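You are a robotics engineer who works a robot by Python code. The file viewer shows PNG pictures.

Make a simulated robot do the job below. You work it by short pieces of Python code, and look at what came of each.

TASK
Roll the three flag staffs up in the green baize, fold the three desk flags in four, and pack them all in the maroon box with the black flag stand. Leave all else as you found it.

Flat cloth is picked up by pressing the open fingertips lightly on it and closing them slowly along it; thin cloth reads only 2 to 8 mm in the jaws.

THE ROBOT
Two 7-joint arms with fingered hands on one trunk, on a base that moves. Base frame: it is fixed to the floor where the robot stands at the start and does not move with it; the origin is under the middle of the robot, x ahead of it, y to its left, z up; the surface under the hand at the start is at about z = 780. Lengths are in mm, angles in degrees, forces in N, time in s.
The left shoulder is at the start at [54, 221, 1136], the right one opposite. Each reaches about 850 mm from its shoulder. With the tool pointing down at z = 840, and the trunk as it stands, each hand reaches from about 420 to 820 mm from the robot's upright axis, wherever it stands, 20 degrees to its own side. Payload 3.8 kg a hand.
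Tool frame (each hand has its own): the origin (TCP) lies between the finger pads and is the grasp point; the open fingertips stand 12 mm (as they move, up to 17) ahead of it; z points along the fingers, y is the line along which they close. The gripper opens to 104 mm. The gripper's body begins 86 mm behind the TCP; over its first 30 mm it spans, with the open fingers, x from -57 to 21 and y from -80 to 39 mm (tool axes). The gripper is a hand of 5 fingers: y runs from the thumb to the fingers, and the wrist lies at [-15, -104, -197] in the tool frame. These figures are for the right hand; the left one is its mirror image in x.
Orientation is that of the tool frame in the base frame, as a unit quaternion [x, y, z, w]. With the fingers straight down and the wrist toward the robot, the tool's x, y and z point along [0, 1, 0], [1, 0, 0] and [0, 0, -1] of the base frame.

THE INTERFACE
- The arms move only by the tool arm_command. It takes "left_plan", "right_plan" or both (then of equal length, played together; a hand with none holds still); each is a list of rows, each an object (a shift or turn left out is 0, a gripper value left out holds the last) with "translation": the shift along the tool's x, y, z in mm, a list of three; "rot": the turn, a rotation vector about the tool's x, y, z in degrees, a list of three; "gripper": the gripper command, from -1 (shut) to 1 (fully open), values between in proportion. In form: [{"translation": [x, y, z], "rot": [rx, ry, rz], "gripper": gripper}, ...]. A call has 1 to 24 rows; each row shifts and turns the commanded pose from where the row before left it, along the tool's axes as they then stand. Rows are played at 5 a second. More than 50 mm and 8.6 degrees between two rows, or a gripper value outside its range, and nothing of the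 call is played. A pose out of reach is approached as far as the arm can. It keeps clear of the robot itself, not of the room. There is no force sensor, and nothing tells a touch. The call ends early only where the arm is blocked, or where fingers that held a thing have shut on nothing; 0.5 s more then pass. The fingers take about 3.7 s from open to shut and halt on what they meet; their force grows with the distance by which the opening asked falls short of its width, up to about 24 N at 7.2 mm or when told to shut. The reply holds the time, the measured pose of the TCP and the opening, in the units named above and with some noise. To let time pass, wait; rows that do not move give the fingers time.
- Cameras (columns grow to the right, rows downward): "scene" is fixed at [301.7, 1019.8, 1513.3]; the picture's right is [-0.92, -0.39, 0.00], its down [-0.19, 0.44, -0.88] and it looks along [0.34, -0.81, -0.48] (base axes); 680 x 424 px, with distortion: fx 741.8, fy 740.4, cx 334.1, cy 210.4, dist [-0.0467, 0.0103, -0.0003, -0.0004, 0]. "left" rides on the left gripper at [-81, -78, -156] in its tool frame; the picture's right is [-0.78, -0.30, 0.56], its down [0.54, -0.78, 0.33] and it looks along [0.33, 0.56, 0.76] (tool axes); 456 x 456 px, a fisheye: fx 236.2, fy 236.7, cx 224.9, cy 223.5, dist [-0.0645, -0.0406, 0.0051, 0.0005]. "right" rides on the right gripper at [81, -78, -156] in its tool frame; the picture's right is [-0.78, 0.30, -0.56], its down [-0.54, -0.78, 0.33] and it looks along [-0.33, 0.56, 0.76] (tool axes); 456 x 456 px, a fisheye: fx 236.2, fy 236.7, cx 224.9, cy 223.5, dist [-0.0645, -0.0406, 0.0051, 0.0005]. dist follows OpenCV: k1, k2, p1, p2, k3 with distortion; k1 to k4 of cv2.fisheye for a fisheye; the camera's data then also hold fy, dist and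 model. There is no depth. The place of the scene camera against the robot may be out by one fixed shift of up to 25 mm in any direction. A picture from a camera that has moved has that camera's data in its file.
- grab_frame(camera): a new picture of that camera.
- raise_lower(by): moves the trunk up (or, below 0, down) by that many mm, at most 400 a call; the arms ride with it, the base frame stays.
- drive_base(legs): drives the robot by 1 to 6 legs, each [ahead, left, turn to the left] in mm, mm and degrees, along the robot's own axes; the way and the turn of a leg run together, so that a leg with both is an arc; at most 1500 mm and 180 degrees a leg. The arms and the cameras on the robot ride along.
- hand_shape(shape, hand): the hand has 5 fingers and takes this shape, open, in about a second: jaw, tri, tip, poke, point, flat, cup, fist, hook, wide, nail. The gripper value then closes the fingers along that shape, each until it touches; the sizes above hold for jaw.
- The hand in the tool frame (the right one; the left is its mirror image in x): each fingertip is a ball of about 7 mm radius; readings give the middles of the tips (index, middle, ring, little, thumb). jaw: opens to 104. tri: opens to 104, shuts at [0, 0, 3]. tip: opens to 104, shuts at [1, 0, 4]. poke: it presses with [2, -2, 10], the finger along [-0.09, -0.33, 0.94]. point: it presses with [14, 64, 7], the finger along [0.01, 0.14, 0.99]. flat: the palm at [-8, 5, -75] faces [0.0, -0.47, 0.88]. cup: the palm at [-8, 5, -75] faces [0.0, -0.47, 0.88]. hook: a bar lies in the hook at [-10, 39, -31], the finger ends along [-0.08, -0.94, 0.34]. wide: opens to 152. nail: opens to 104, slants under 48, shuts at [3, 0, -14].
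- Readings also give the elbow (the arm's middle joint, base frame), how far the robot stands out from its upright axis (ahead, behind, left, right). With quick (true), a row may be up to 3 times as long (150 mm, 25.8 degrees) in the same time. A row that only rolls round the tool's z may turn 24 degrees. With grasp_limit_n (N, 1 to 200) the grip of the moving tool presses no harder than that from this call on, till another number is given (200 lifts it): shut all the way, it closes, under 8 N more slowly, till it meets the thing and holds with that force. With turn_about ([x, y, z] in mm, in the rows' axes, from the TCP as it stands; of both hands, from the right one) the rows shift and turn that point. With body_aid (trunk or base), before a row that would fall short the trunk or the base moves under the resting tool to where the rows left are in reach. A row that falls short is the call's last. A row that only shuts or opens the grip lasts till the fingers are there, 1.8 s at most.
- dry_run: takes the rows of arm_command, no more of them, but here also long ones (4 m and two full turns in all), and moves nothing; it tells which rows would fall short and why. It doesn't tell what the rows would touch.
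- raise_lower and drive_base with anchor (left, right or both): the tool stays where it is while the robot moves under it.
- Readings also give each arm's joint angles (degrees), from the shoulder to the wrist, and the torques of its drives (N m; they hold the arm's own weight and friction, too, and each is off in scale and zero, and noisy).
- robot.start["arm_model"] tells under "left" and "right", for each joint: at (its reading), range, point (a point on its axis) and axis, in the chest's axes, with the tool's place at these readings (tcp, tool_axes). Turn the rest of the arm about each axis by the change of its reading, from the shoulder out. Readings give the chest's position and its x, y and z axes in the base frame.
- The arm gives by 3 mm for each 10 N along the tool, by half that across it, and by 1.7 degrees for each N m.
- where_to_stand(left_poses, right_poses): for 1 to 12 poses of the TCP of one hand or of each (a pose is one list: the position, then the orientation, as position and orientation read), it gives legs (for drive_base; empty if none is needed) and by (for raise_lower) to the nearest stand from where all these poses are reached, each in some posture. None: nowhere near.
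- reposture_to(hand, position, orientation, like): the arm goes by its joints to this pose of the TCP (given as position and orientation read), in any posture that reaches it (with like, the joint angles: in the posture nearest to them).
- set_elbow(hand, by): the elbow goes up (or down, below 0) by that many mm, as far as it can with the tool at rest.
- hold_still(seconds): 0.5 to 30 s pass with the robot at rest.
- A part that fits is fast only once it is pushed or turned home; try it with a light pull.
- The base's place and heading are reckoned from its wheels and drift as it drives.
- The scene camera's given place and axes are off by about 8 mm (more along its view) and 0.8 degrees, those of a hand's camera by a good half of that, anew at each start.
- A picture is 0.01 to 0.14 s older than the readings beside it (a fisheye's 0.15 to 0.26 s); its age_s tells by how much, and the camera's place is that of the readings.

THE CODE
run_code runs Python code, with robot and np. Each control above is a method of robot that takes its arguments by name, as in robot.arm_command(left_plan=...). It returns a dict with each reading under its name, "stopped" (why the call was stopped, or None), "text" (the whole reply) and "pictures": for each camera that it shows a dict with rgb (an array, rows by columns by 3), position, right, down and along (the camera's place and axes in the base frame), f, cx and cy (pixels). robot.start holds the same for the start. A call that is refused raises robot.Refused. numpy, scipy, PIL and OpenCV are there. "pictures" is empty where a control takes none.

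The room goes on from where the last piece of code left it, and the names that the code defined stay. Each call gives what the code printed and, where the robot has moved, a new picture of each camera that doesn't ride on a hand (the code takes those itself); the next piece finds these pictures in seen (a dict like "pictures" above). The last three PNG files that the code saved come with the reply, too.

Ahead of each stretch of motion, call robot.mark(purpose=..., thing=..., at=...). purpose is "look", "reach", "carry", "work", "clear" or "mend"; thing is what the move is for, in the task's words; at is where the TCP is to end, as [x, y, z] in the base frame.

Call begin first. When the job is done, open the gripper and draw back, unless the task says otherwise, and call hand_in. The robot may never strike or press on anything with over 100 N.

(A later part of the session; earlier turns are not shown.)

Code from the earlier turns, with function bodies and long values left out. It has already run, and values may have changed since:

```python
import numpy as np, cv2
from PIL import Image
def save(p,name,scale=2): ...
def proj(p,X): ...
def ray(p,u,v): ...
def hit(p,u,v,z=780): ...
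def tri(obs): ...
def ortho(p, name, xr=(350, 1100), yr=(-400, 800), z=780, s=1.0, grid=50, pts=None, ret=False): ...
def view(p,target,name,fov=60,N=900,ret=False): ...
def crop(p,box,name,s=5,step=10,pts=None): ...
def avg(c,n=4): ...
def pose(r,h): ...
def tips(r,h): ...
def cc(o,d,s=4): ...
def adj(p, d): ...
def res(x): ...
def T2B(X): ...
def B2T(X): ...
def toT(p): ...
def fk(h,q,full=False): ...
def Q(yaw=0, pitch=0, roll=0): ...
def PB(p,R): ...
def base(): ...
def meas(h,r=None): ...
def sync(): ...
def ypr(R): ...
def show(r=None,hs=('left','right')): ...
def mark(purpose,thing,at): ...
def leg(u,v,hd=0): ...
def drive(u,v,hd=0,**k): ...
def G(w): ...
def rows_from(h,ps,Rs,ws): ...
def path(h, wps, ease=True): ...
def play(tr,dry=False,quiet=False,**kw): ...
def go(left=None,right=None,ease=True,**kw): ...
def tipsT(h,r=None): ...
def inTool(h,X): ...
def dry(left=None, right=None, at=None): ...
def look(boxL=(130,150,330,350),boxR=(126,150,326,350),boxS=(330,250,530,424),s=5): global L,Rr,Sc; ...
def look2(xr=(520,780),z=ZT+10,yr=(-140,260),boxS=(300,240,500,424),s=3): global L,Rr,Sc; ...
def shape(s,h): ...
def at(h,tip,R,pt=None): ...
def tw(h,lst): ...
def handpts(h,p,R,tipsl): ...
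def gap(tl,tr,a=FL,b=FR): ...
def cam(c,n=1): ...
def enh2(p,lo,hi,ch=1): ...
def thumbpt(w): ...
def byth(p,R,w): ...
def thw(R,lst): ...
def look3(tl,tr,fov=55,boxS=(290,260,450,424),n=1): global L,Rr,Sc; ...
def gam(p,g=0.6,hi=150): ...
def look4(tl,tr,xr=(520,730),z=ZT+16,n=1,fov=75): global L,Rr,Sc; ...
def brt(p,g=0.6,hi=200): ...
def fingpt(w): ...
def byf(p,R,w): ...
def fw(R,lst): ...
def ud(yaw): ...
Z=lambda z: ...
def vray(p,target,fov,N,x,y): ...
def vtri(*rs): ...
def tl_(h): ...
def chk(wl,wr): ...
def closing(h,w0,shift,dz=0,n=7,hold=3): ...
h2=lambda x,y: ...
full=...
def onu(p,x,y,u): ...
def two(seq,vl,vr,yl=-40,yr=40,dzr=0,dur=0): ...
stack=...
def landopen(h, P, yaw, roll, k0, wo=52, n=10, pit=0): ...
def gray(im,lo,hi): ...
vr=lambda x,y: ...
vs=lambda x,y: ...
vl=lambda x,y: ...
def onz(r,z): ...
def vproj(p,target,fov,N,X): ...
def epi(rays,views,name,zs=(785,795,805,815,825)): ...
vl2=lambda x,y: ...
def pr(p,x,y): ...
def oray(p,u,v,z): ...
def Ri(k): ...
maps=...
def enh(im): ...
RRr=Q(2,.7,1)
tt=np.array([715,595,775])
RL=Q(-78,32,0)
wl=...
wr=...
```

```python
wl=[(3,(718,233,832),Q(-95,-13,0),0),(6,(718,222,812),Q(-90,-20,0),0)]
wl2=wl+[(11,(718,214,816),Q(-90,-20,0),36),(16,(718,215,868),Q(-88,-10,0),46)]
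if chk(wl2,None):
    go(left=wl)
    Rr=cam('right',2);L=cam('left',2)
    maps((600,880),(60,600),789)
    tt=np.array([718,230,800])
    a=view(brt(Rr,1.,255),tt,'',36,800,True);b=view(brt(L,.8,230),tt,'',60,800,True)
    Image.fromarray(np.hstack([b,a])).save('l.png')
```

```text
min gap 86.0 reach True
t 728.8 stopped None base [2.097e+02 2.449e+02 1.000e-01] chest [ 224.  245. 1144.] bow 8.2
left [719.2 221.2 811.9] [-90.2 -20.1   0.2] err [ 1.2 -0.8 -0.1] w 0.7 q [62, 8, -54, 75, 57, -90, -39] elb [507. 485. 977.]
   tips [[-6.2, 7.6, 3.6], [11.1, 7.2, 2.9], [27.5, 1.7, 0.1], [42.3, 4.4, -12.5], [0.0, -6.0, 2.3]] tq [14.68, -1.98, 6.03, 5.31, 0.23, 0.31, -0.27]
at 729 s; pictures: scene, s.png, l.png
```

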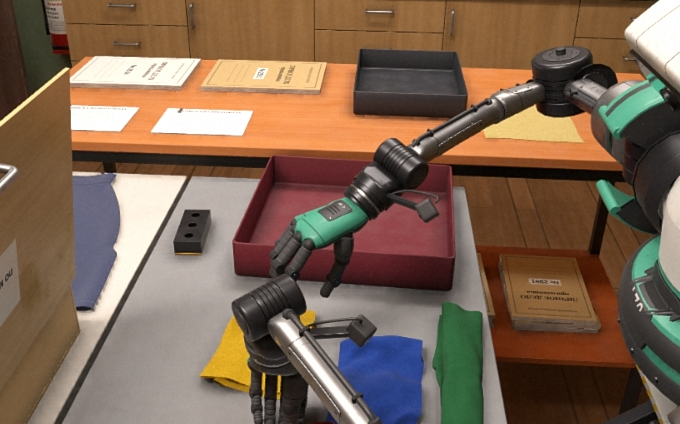

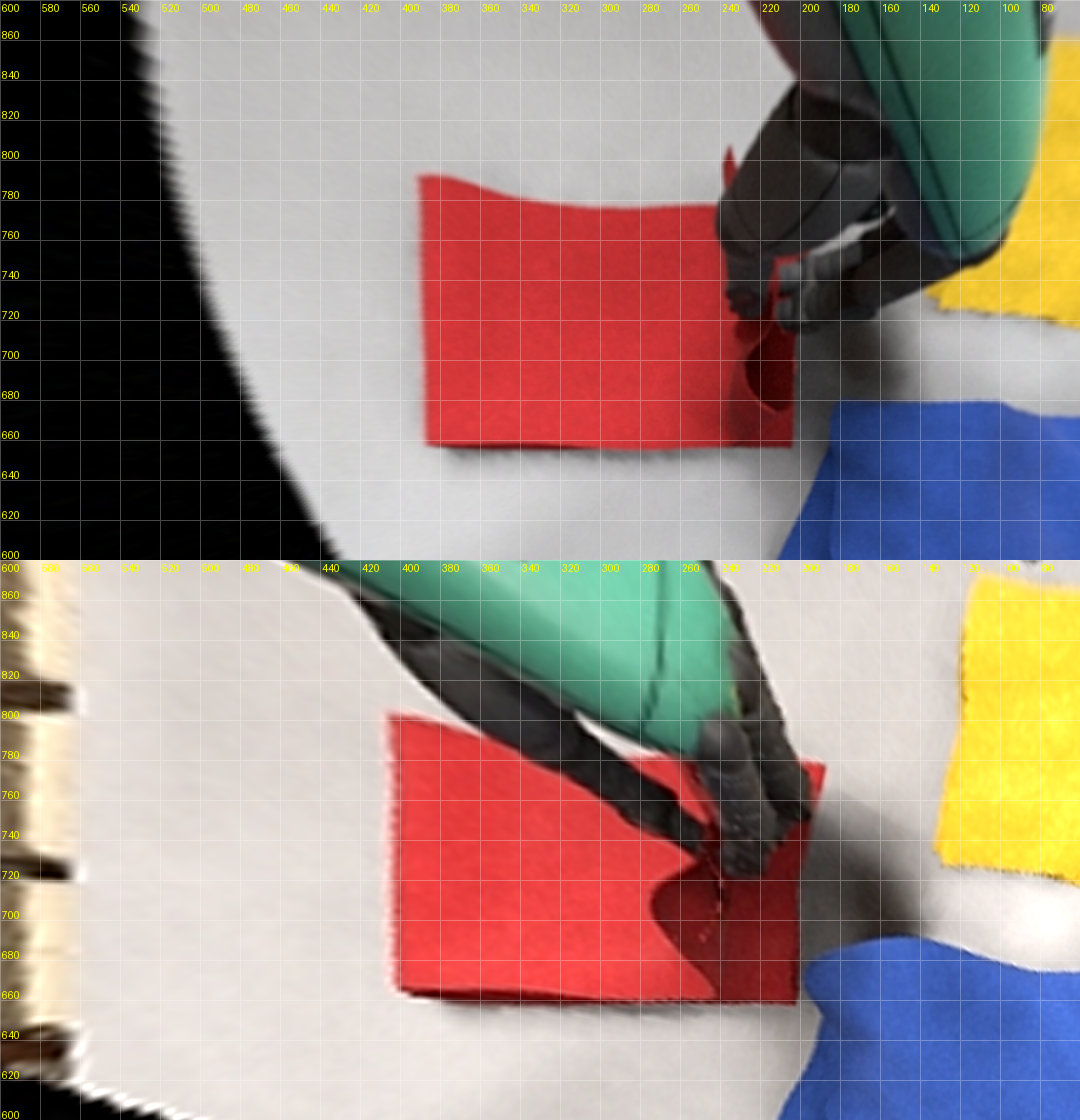

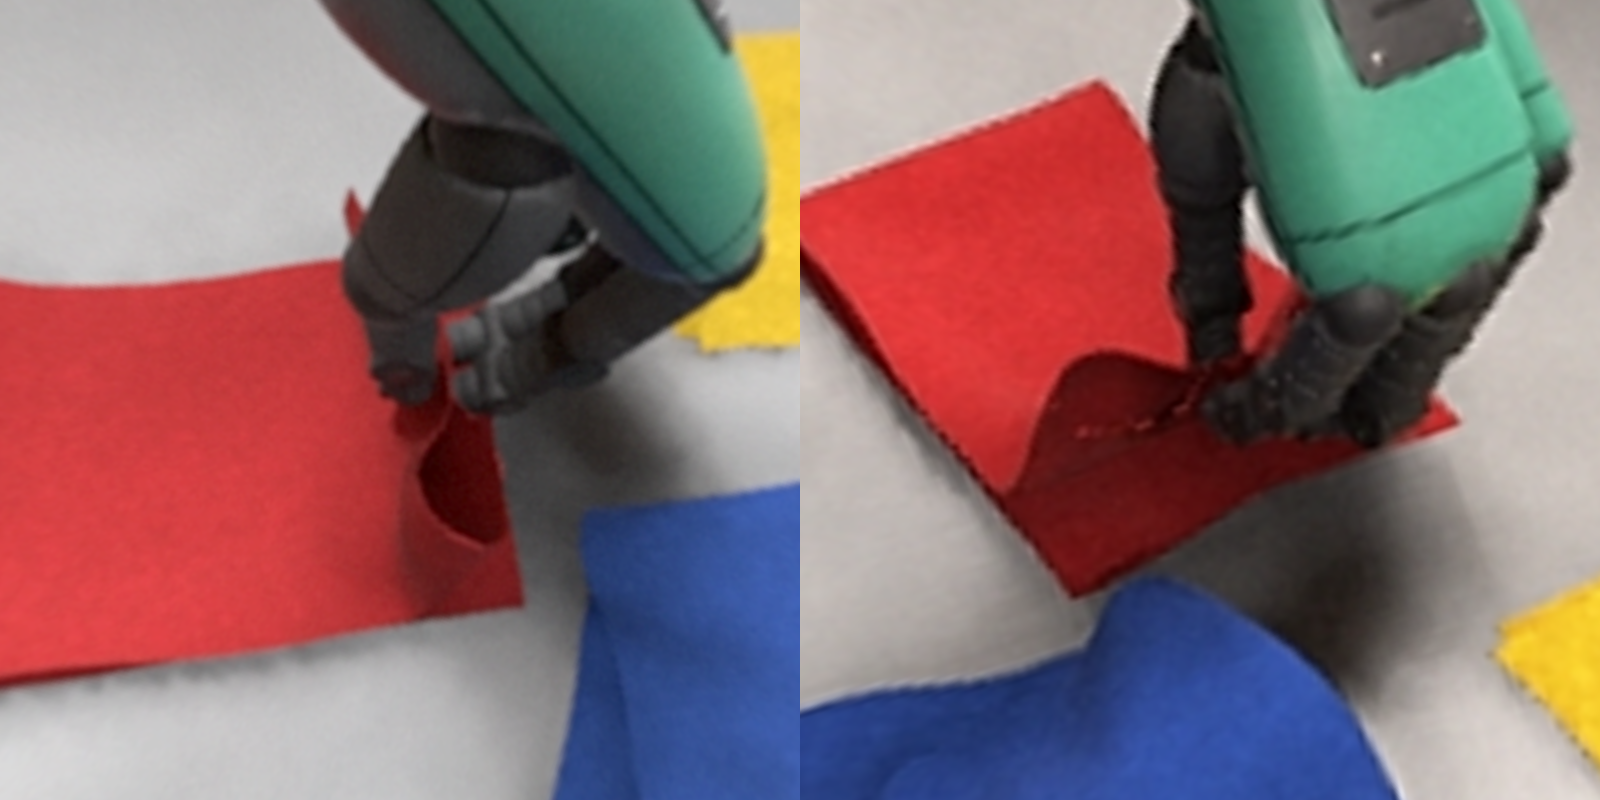

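```python
wl=[(5,(718,204,814),Q(-90,-18,0),28),(9,(718,182,818),Q(-90,-14,0),32),(15,(718,200,875),Q(-88,-6,0),46)]
if chk(wl,None):
    mark('clear','red desk flag',wl[-1][1])
    go(left=wl)
    Rr=cam('right',2);L=cam('left',2)
    maps((600,880),(60,600),792)
    tt=np.array([718,280,795])
    a=view(brt(Rr,1.,255),tt,'',36,800,True);b=view(brt(L,.8,230),tt,'',70,800,True)
    Image.fromarray(np.hstack([b,a])).save('l.png')
```

```text
min gap 65.0 reach True
t 732.1 stopped None base [2.097e+02 2.449e+02 1.000e-01] chest [ 224.  245. 1144.] bow 8.2
left [718.8 199.3 874. ] [-88.1  -5.9   0.2] err [ 0.8 -0.7 -1. ] w 44.7 q [60, 10, -46, 83, 63, -88, -37] elb [504. 496. 974.]
   tips [[-5.7, 30.2, 4.3], [11.0, 30.4, 4.1], [27.9, 29.8, 0.1], [43.2, 32.9, -12.3], [-0.1, -31.0, 3.1]] tq [15.16, -1.85, 5.91, 5.39, 0.47, 0.39, -0.18]
at 732 s; pictures: scene, s.png, l.png
```

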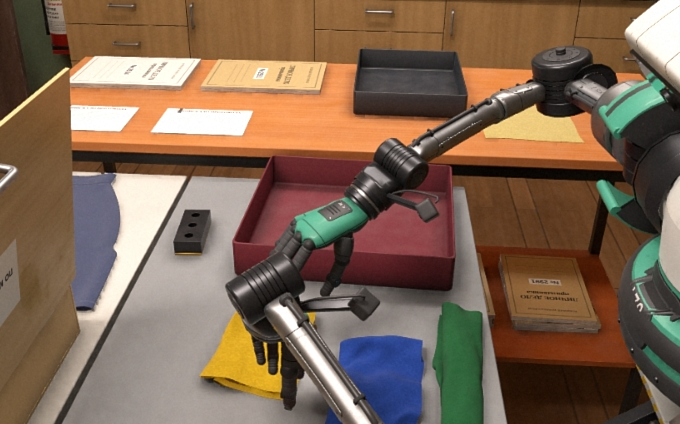

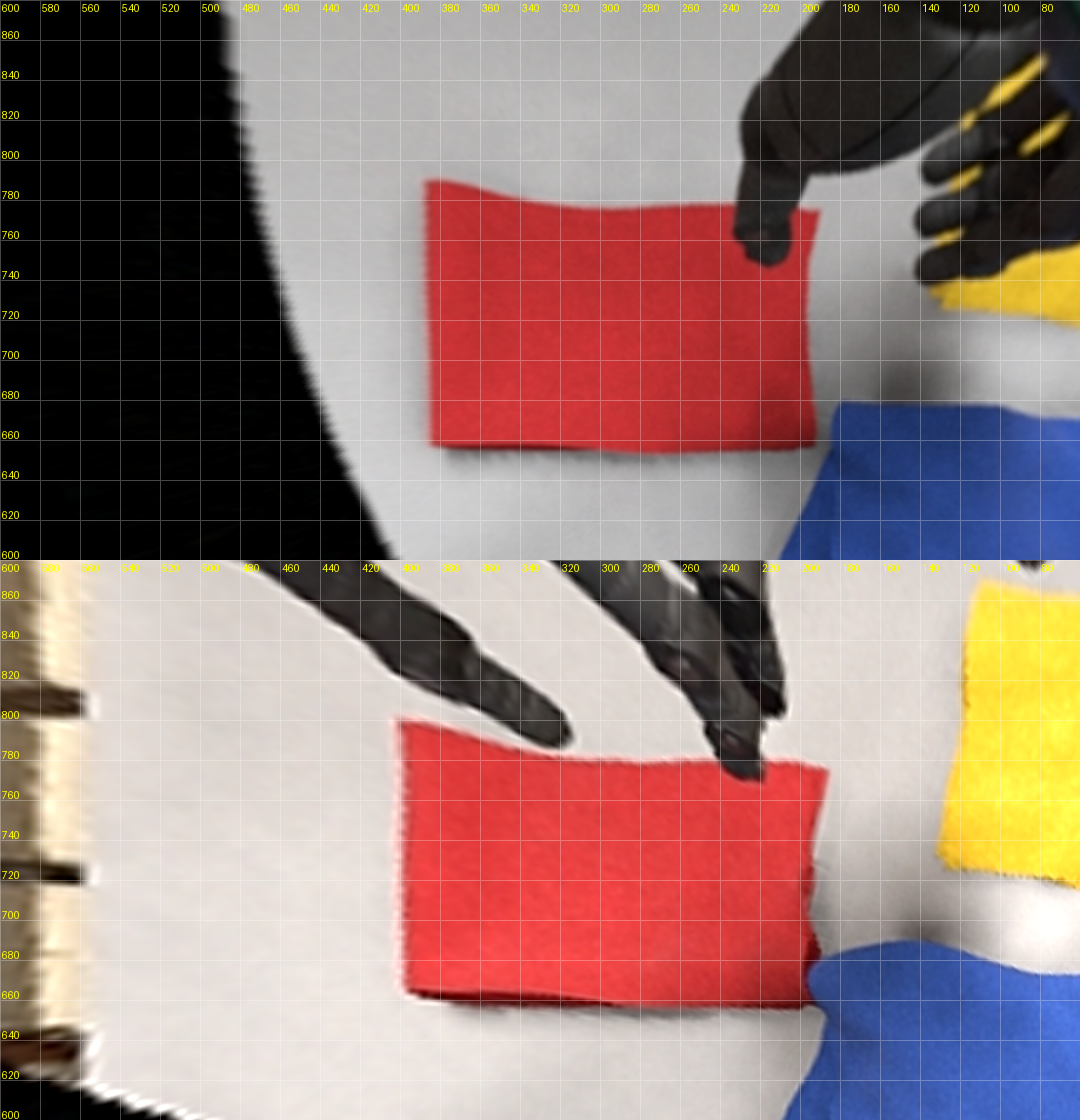

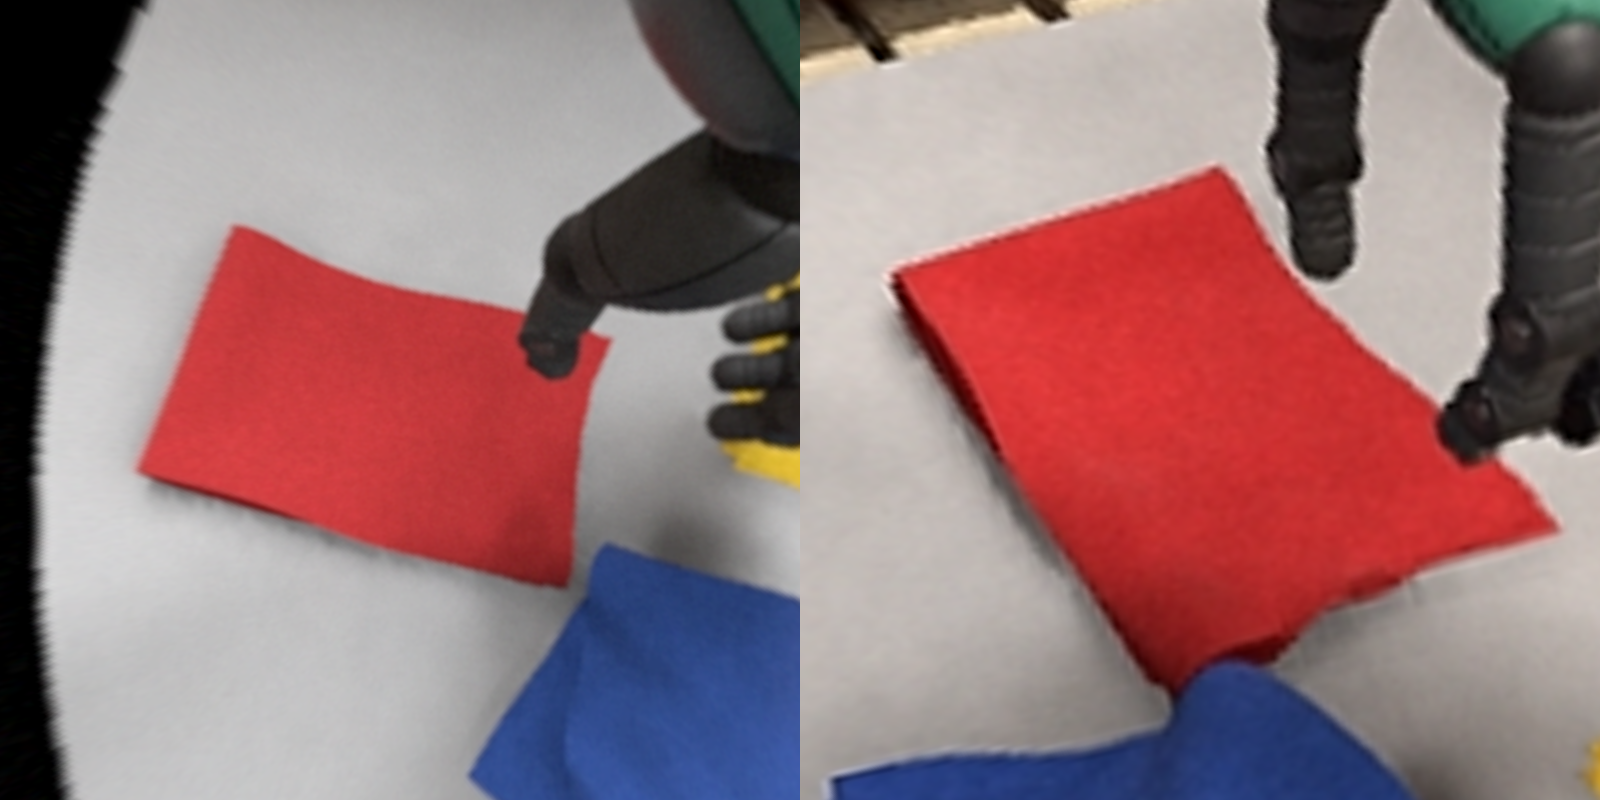

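```python
dry(left=[((760,-100,1030),Q(-40,12,0)),((800,-240,1030),Q(-4,14,0)),((830,-240,940),Q(-3,8,0)),((760,-240,915),Q(-3,12,0)),((655,-238,820),Q(-3,24,0)),((630,-238,850),Q(-3,24,0))],at=(205,-120))
RL=Q(-90,4,-1)
fp=np.array([719,334,0.])
def flat_by_f(f,R,w,z):
    p=byf(f,R,w);p[2]=z;return p
wl=[(7,flat_by_f(fp,RL,54,845),Q(-90,2,-1),54),(13,flat_by_f(fp,RL,54,794),RL,54)]
wr=[(13,(690,-70,960),Q(20,16,0),46)]
print(wl[-1][1])
if chk(wl,None):
    mark('reach','red desk flag',wl[-1][1])
    go(left=wl)
    L=cam('left',2);Rr=cam('right',2)
    tt=meas('left')[0]
    a=view(brt(Rr,1.,255),tt,'',30,800,True);b=view(brt(L,.8,230),tt,'',60,800,True)
    Image.fromarray(np.hstack([b,a])).save('l.png')
```

```text
every row is in reach
--
[719.06631914 368.68099396 794.        ]
min gap 104.0 reach True
t 735.2 stopped None base [2.097e+02 2.449e+02 1.000e-01] chest [ 223.  245. 1144.] bow 8.1
left [720.3 368.  794.6] [-90.1   3.8  -0.8] err [ 1.2 -0.7  0.6] w 53.2 q [44, 30, -32, 84, 79, -84, -64] elb [433. 602. 942.]
   tips [[-5.6, 32.9, 3.7], [10.7, 33.0, 3.5], [28.7, 35.0, 0.0], [43.4, 35.7, -11.4], [-0.1, -35.7, 2.3]] tq [12.48, 2.44, 4.75, 4.71, 0.37, 0.2, -0.19]
at 735 s; pictures: scene, l.png
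```

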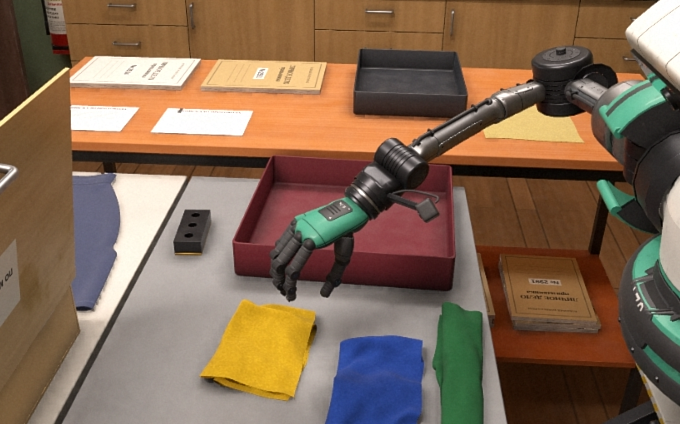

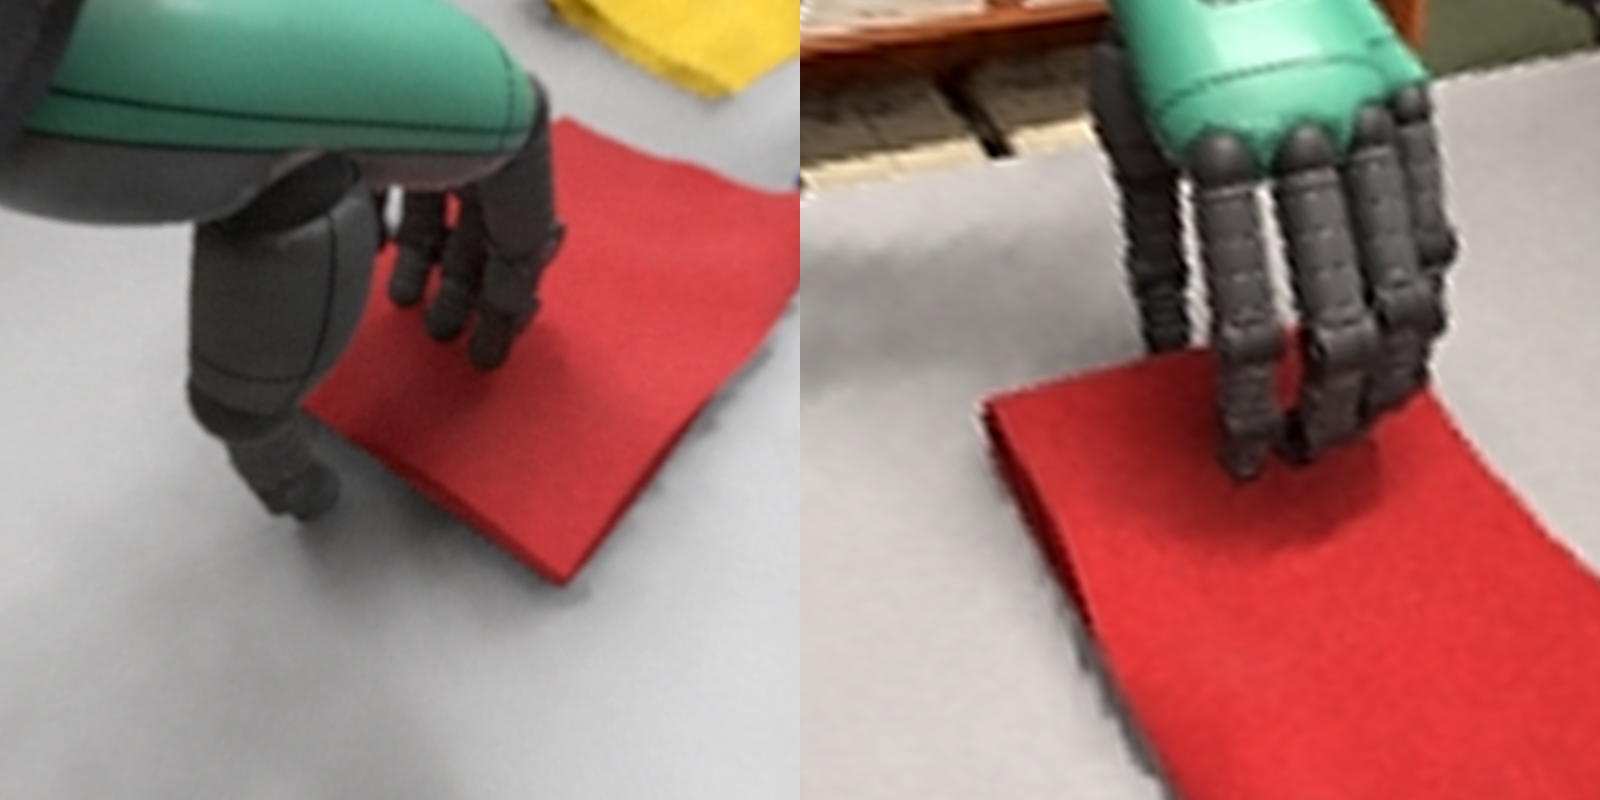

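```python
wl=[(10,flat_by_f(fp,RL,20,793.3),RL,20)]
go(left=wl,ease=False)
L=cam('left',2);Rr=cam('right',2)
tt=meas('left')[0]
a=view(brt(Rr,1.,255),tt,'',30,800,True);b=view(brt(L,.8,230),tt,'',60,800,True)
Image.fromarray(np.hstack([b,a])).save('l.png')
```

```text
t 737.8 stopped None base [2.097e+02 2.449e+02 1.000e-01] chest [ 224.  245. 1144.] bow 8.1
left [719.5 350.8 792.9] [-90.1   3.8  -0.8] err [ 0.4 -0.9 -0.4] w 18.2 q [44, 29, -33, 84, 78, -83, -62] elb [436. 593. 939.]
   tips [[-5.5, 14.0, 2.5], [11.1, 17.1, 3.3], [28.1, 11.5, -0.7], [42.8, 14.8, -11.3], [-0.9, -10.8, 1.7]] tq [13.21, 2.45, 5.54, 4.87, 0.68, 0.28, -0.25]
at 738 s; pictures: scene, l.png
```

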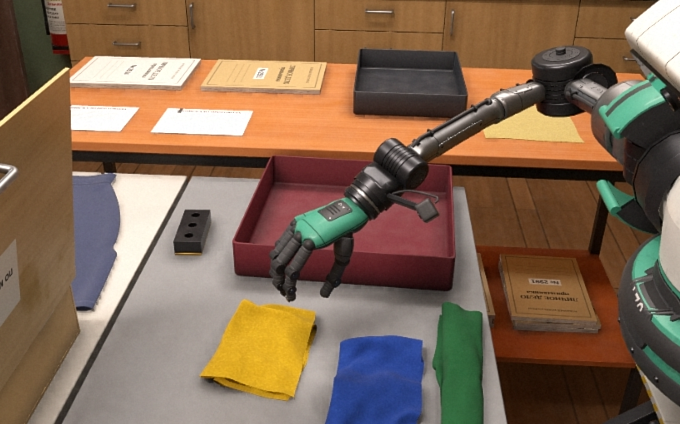

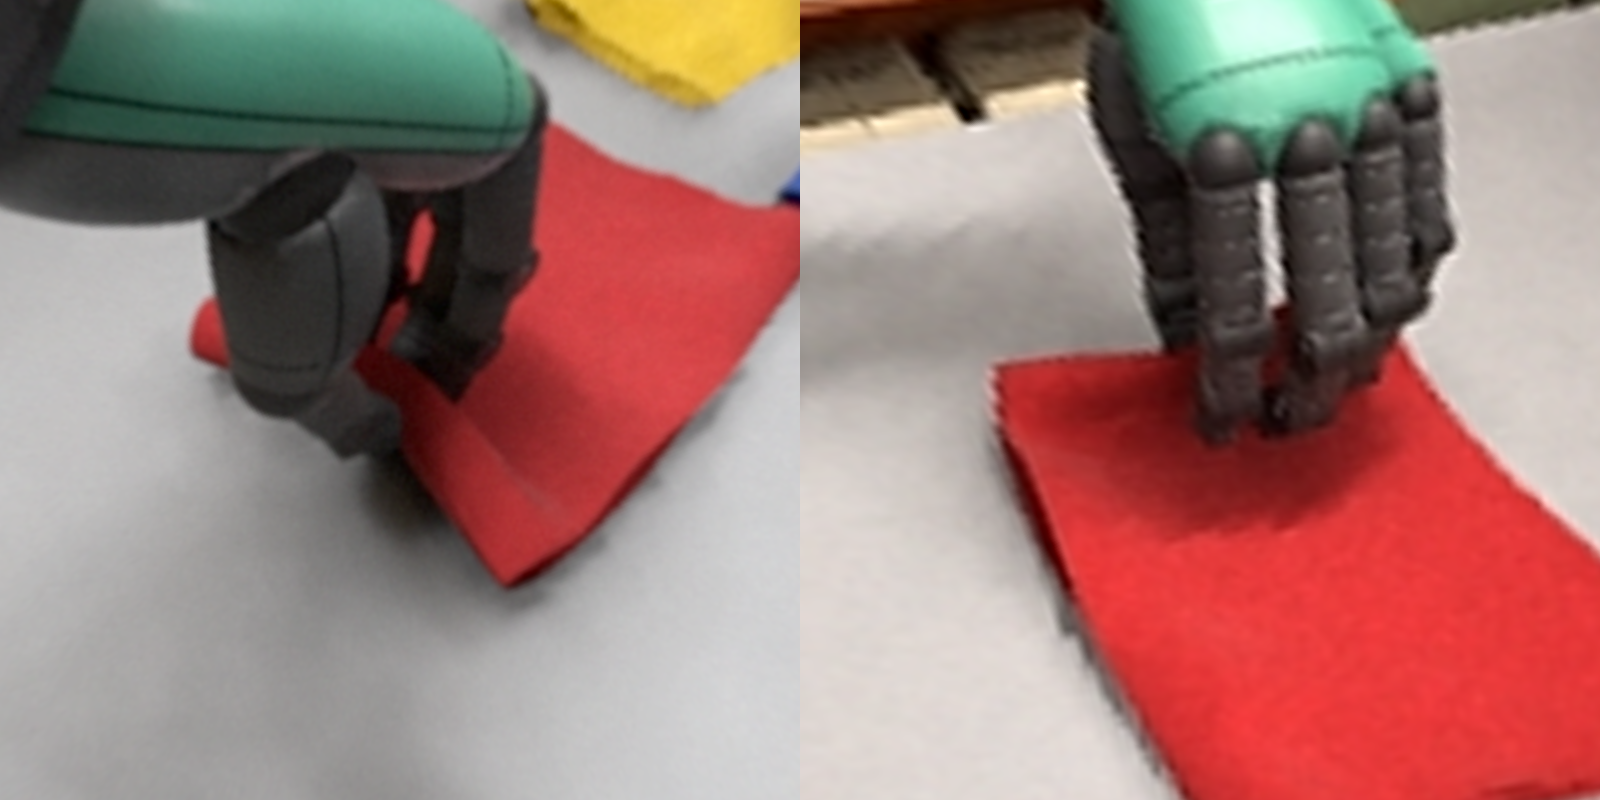

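```python
p=flat_by_f(fp+[0,3,0],RL,6,792)
go(left=[(4,p,RL,6),(6,p,RL,0)],ease=False,grasp_limit_n=18)
mark('carry','red desk flag',(830,-240,940))
go(left=[(3,p+[0,-2,16],RL,0),(8,p+[0,-22,75],Q(-90,8,-1),0)])
L=cam('left',2);Rr=cam('right',2)
tt=meas('left')[0]-Z(30)
a=view(brt(Rr,1.,255),tt,'',36,800,True);b=view(brt(L,.8,230),tt,'',60,800,True)
Image.fromarray(np.hstack([b,a])).save('l.png')
```

```text
t 739.8 stopped None base [2.097e+02 2.449e+02 1.000e-01] chest [ 223.  245. 1144.] bow 8.1
left [719.7 346.7 793.4] [-90.1   3.9  -0.8] err [ 0.6 -1.   1.4] w 11.4 q [44, 28, -34, 84, 78, -83, -62] elb [436. 591. 939.]
   tips [[-6.3, 12.5, 2.8], [11.5, 11.6, 2.9], [27.7, 9.4, 0.6], [42.5, 10.7, -12.1], [-2.0, -1.8, -0.4]] tq [11.83, 2.32, 4.71, 4.42, 0.21, 0.3, -0.28]
t 742.2 stopped None base [2.097e+02 2.449e+02 1.000e-01] chest [ 224.  245. 1144.] bow 8.1
left [720.1 325.  866. ] [-89.9   8.   -1. ] err [ 1.  -0.8 -1. ] w 9.6 q [48, 27, -31, 89, 82, -87, -55] elb [452. 587. 950.]
   tips [[-6.1, 11.3, 3.6], [11.1, 11.6, 3.0], [27.8, 7.5, 0.8], [41.8, 10.3, -12.2], [-2.7, -0.8, 0.6]] tq [13.43, 1.44, 5.47, 5.17, 0.63, 0.45, -0.17]
at 742 s; pictures: scene, l.png
```

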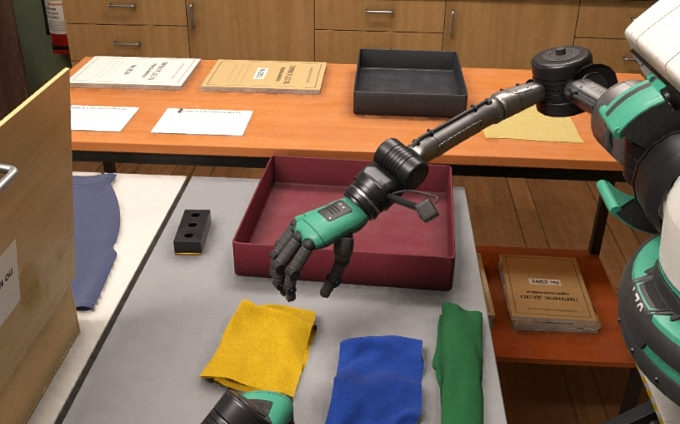

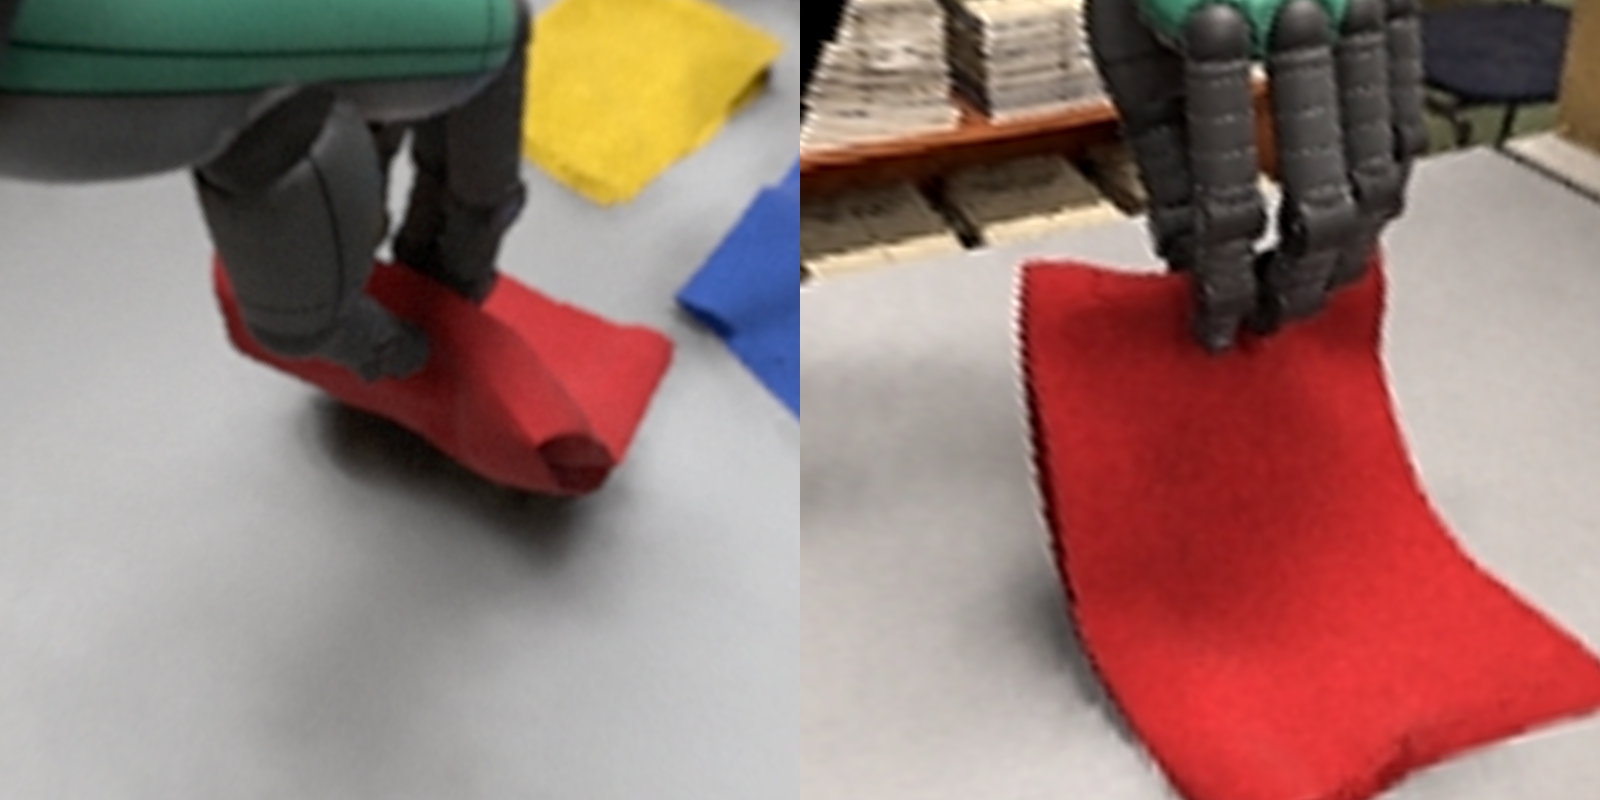

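```python
wl=[(7,(725,290,985),Q(-88,10,-1),0),(23,(800,125,1050),Q(-3,16,0),0)]
wr=[(14,(690,-95,965),Q(22,18,0),46)]
if chk(wl,wr):
    go(left=wl,right=wr)
    Rr=cam('right',2);L=cam('left',2);Sc=cam('scene',2)
    t=meas('left')[0]-Z(85)
    a=view(brt(Rr,.9,255),t,'',50,600,True);b=view(brt(L,.9,230),t,'',60,600,True);c=view(brt(Sc,.7,230),t,'',16,600,True)
    Image.fromarray(np.hstack([b,a,c])).save('l2.png')
```

```text
min gap 146.0 reach True
t 747.5 stopped None base [2.097e+02 2.449e+02 1.000e-01] chest [ 225.  245. 1144.] bow 8.2
left [ 801.6  124.2 1049. ] [-3.  16.1 -0.1] err [ 1.6 -0.8 -1. ] w 9.5 q [83, -2, -60, 83, 18, -93, 58] elb [ 547.  429. 1071.]
   tips [[-6.1, 11.3, 3.6], [10.9, 11.8, 3.0], [27.8, 7.5, 0.8], [41.8, 10.3, -12.2], [-1.9, -1.5, 0.2]] tq [15.44, -1.57, 6.93, 3.21, -0.87, 0.51, -0.27]
right [689.8 -94.2 967.1] [22.1 18.1  0.1] err [-0.2  0.8  2.1] w 45.9 q [98, 102, -92, 125, 88, -32, 1] elb [ 233. -268. 1137.]
   tips [[5.8, 30.0, 4.3], [-10.8, 30.5, 4.3], [-28.3, 31.1, -0.2], [-42.3, 33.0, -11.3], [-0.3, -30.7, 3.3]] tq [5.46, 1.19, 8.27, -1.05, 0.15, 1.0, -0.11]
at 748 s; pictures: scene, l2.png
```

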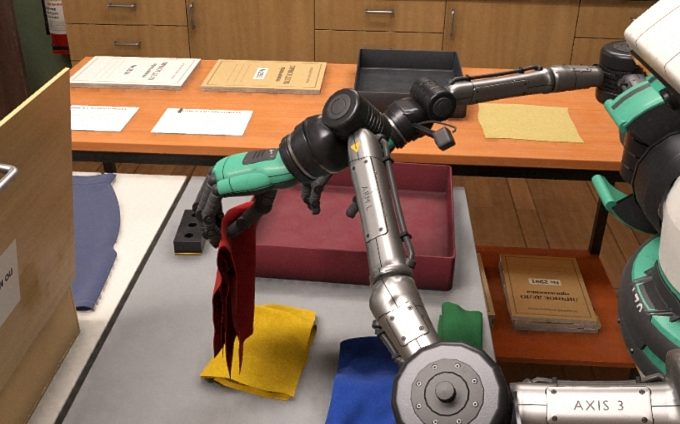

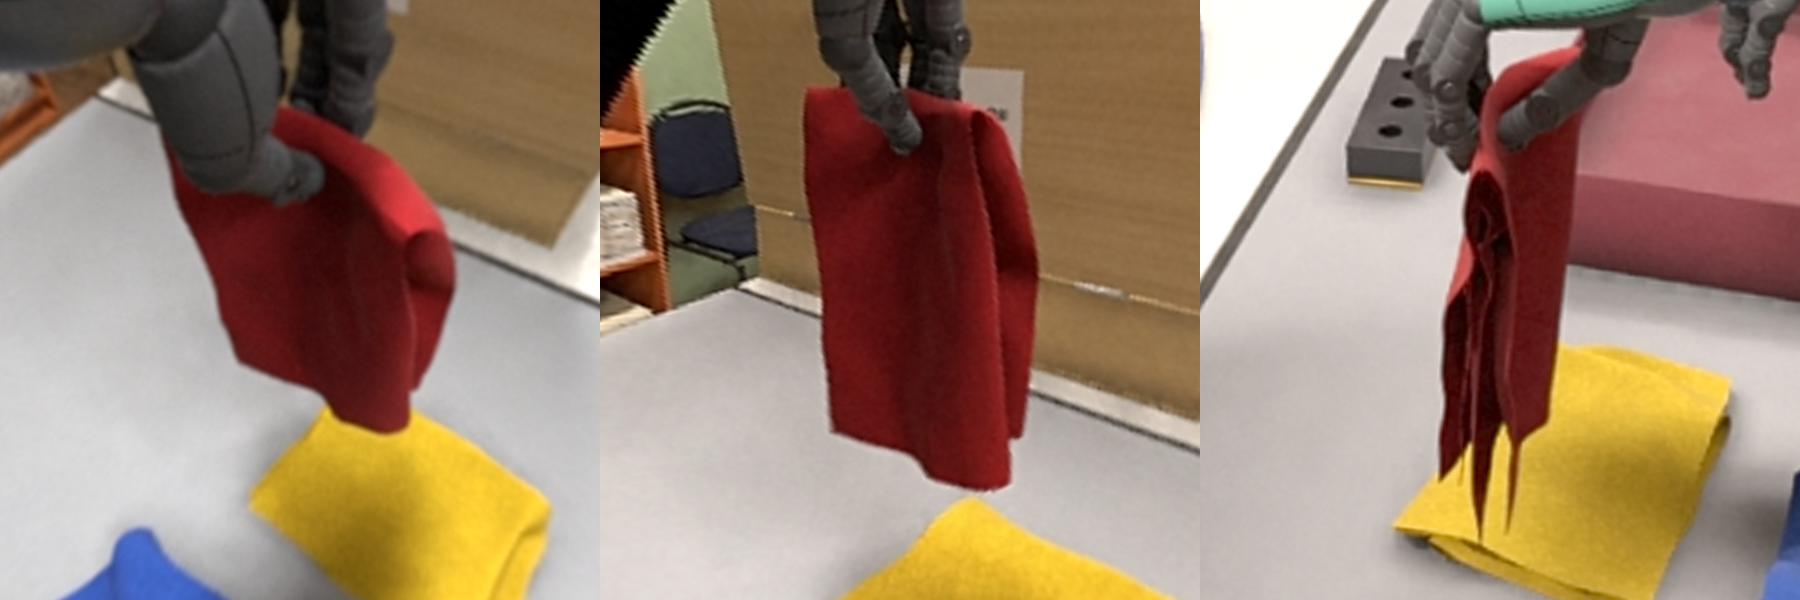

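```python
c1=vtri(vray(Rr,t,50,600,232,432),vray(Sc,t,16,600,310,535),vray(L,t,60,600,237,358));print(c1)
c2=vtri(vray(Rr,t,50,600,400,490),vray(L,t,60,600,392,433));print(c2)
if min(c1[0][2],c2[0][2])>862:
    mark('carry','red desk flag',(795,-240,1050))
    drive(205,-120,0)
    Rr=cam('right',2);L=cam('left',2);Sc=cam('scene',2)
    full(L,'a.png');full(Rr,'b.png');stack(['a.png','b.png'],'f.png',1)
    maps((440,1040),(-600,-60),852)
```

```text
(array([790.3, 168.8, 867.7]), [np.float64(1.3), np.float64(5.0), np.float64(3.8)])
(array([798.8,  56.8, 873.7]), [np.float64(0.3), np.float64(0.3)])
t 751.4 stopped None base [ 2.020e+02 -1.237e+02 -2.000e-01] chest [ 218. -125. 1144.] bow 8.2
left [ 794.5 -247.5 1048.8] [-3.2 16.1 -0.1] err [0. 0. 0.] w 9.5 q [82, -2, -60, 83, 18, -93, 58] elb [ 541.   58. 1071.]
   tips [[-6.1, 11.3, 3.6], [10.9, 11.8, 3.0], [27.8, 7.5, 0.8], [41.8, 10.3, -12.2], [-1.9, -1.5, 0.2]] tq [15.36, -2.04, 6.7, 3.26, -0.9, 0.43, -0.21]
right [ 682.7 -465.8  967.3] [21.9 18.1  0.2] err [0. 0. 0.] w 45.9 q [98, 102, -92, 125, 88, -32, 1] elb [ 225. -638. 1138.]
   tips [[5.8, 30.0, 4.3], [-10.8, 30.5, 4.3], [-28.3, 31.1, -0.2], [-42.3, 33.0, -11.3], [-0.3, -30.7, 3.3]] tq [5.13, 0.59, 8.11, -0.71, 0.15, 1.05, -0.12]
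at 752 s; pictures: scene, f.png
```

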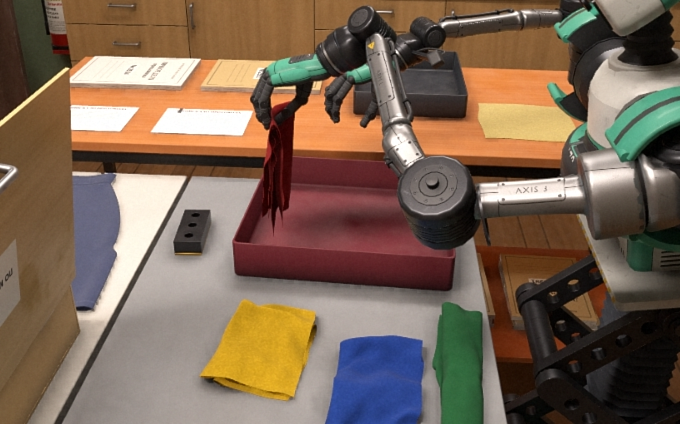

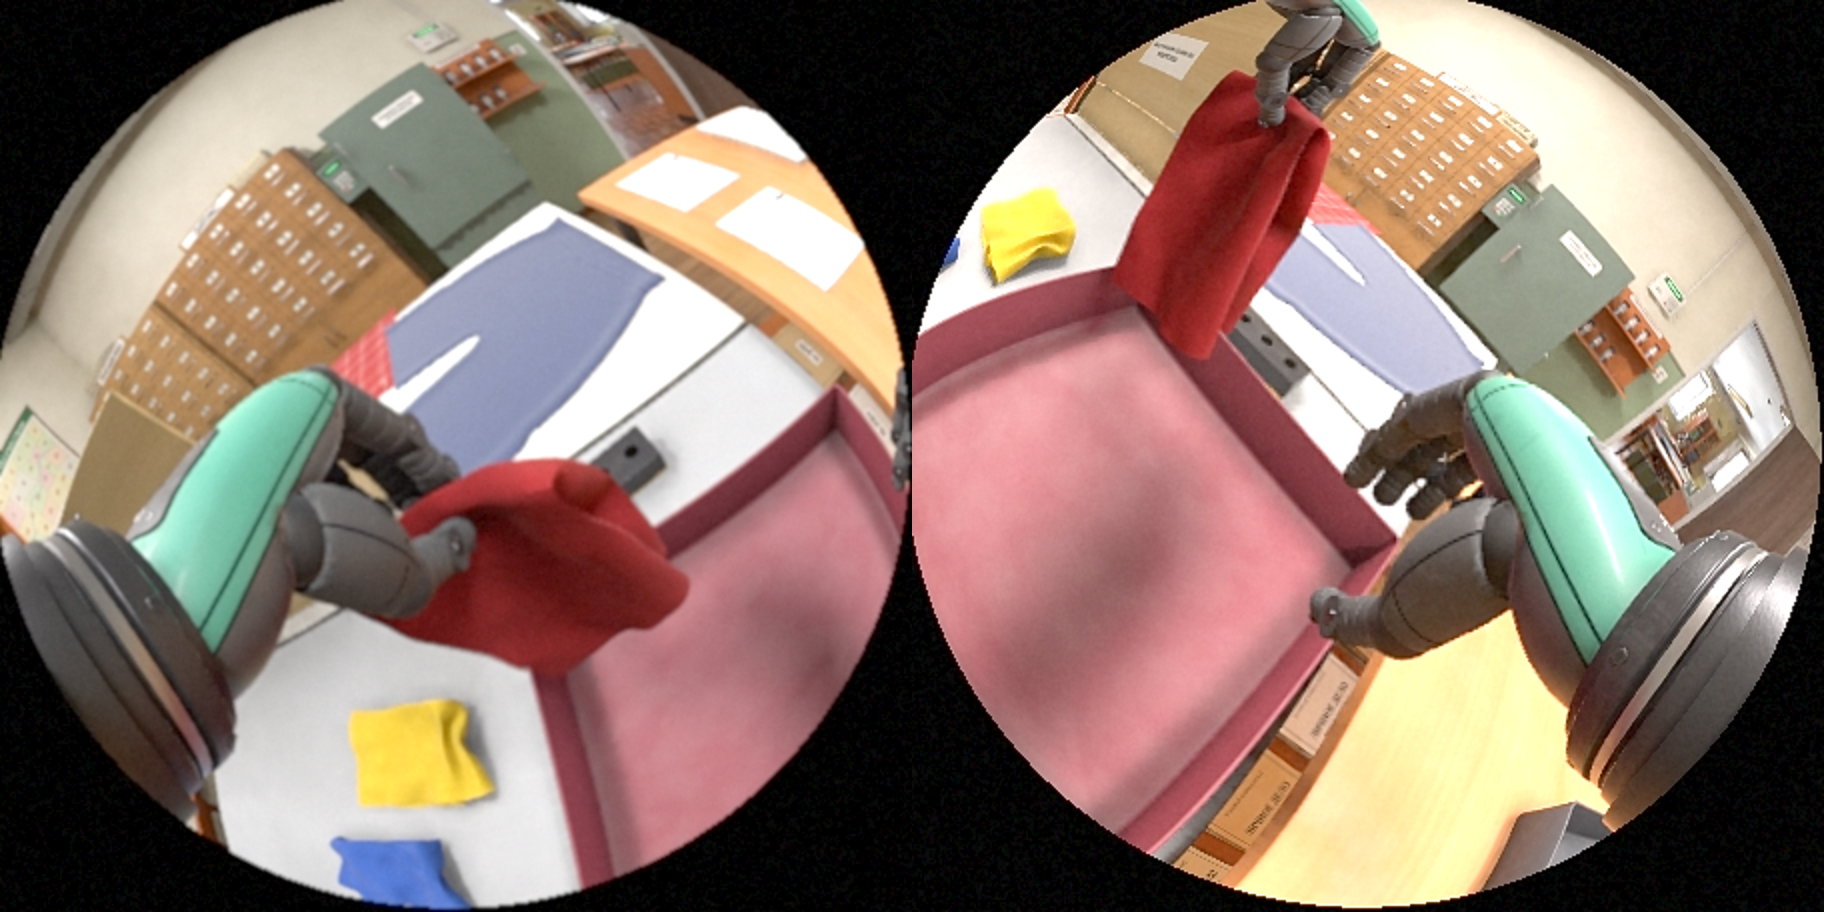

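```python
rim=[(494,-159),(864,-175),(848,-523),(478,-506)]
ortho(brt(L,.9,230),'a.png',(440,1040),(-600,-60),852,1.5,20,pts=rim);ortho(brt(Rr,.9,255),'b.png',(440,1040),(-600,-60),852,1.5,20,pts=rim);stack(['a.png','b.png'],'s.png',1)
ortho(Sc,'sc.png',(440,1040),(-600,-60),852,1.5,20,pts=rim)
```

```text
at 752 s; pictures: s.png, sc.png
```

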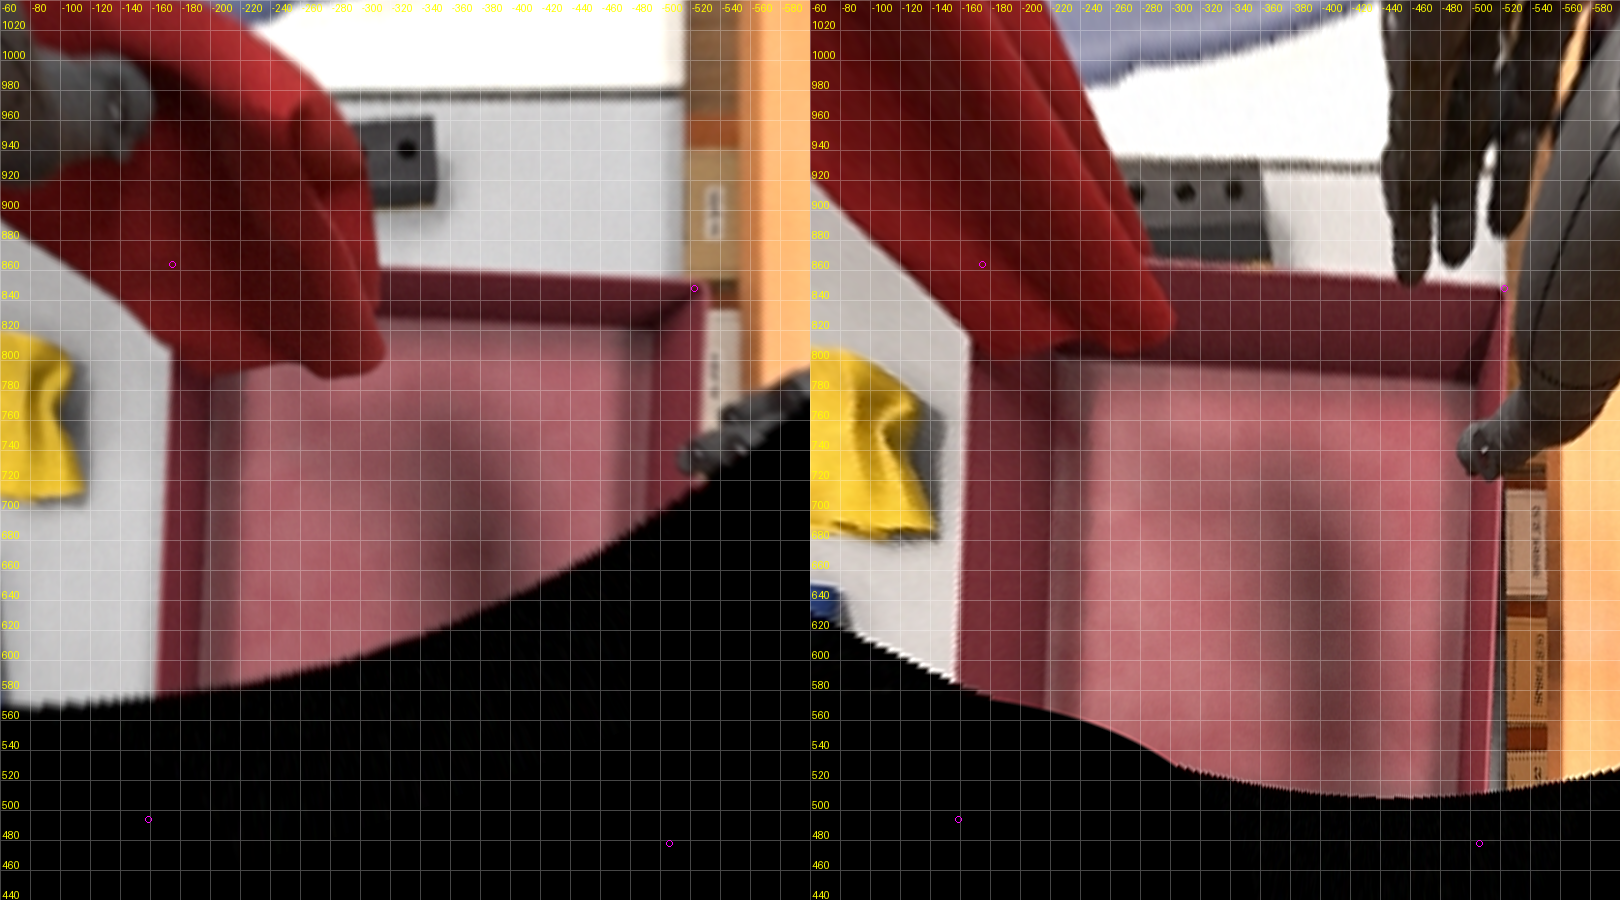

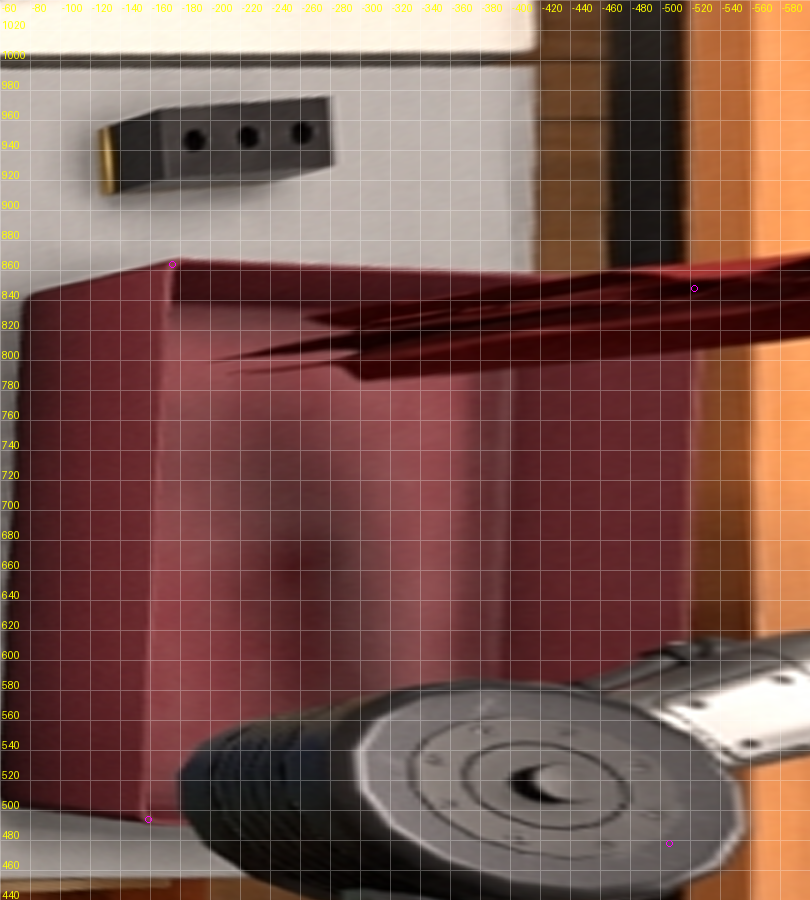

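```python
wl=[(4,(820,-242,1005),Q(-3,12,0),0),(7,(817,-242,962),Q(-3,10,0),0),(11,(768,-240,948),Q(-3,12,0),0),(16,(698,-238,885),Q(-3,18,0),0),(21,(643,-236,814),Q(-3,24,0),0)]
if chk(wl,None):
    mark('carry','red desk flag',wl[-1][1])
    go(left=wl)
    Rr=cam('right',2);L=cam('left',2);Sc=cam('scene',2)
    ortho(brt(L,.9,230),'a.png',(560,900),(-460,-140),790,2.5,20);ortho(brt(Rr,.9,255),'b.png',(560,900),(-460,-140),790,2.5,20);stack(['a.png','b.png'],'s.png',1)
    t=np.array([720,-245,800])
    a=view(brt(Rr,.9,255),t,'',50,800,True);b=view(brt(L,.9,230),t,'',70,800,True)
    Image.fromarray(np.hstack([b,a])).save('l.png')
```

```text
min gap 90.0 reach True
t 757.6 stopped None base [ 2.020e+02 -1.235e+02 -1.000e-01] chest [ 218. -125. 1144.] bow 8.2
left [ 642.9 -235.1  814.5] [-3.2 24.1  0.1] err [-0.1  0.9  0.5] w 9.5 q [58, 10, -91, 107, -12, -94, 88] elb [479. 119. 947.]
   tips [[-6.1, 11.3, 3.6], [10.9, 11.8, 3.0], [27.8, 7.5, 0.8], [41.8, 10.3, -12.2], [-1.9, -1.5, 0.2]] tq [10.36, -3.44, 6.69, 4.59, -0.97, -0.04, -0.25]
at 758 s; pictures: scene, s.png, l.png
```

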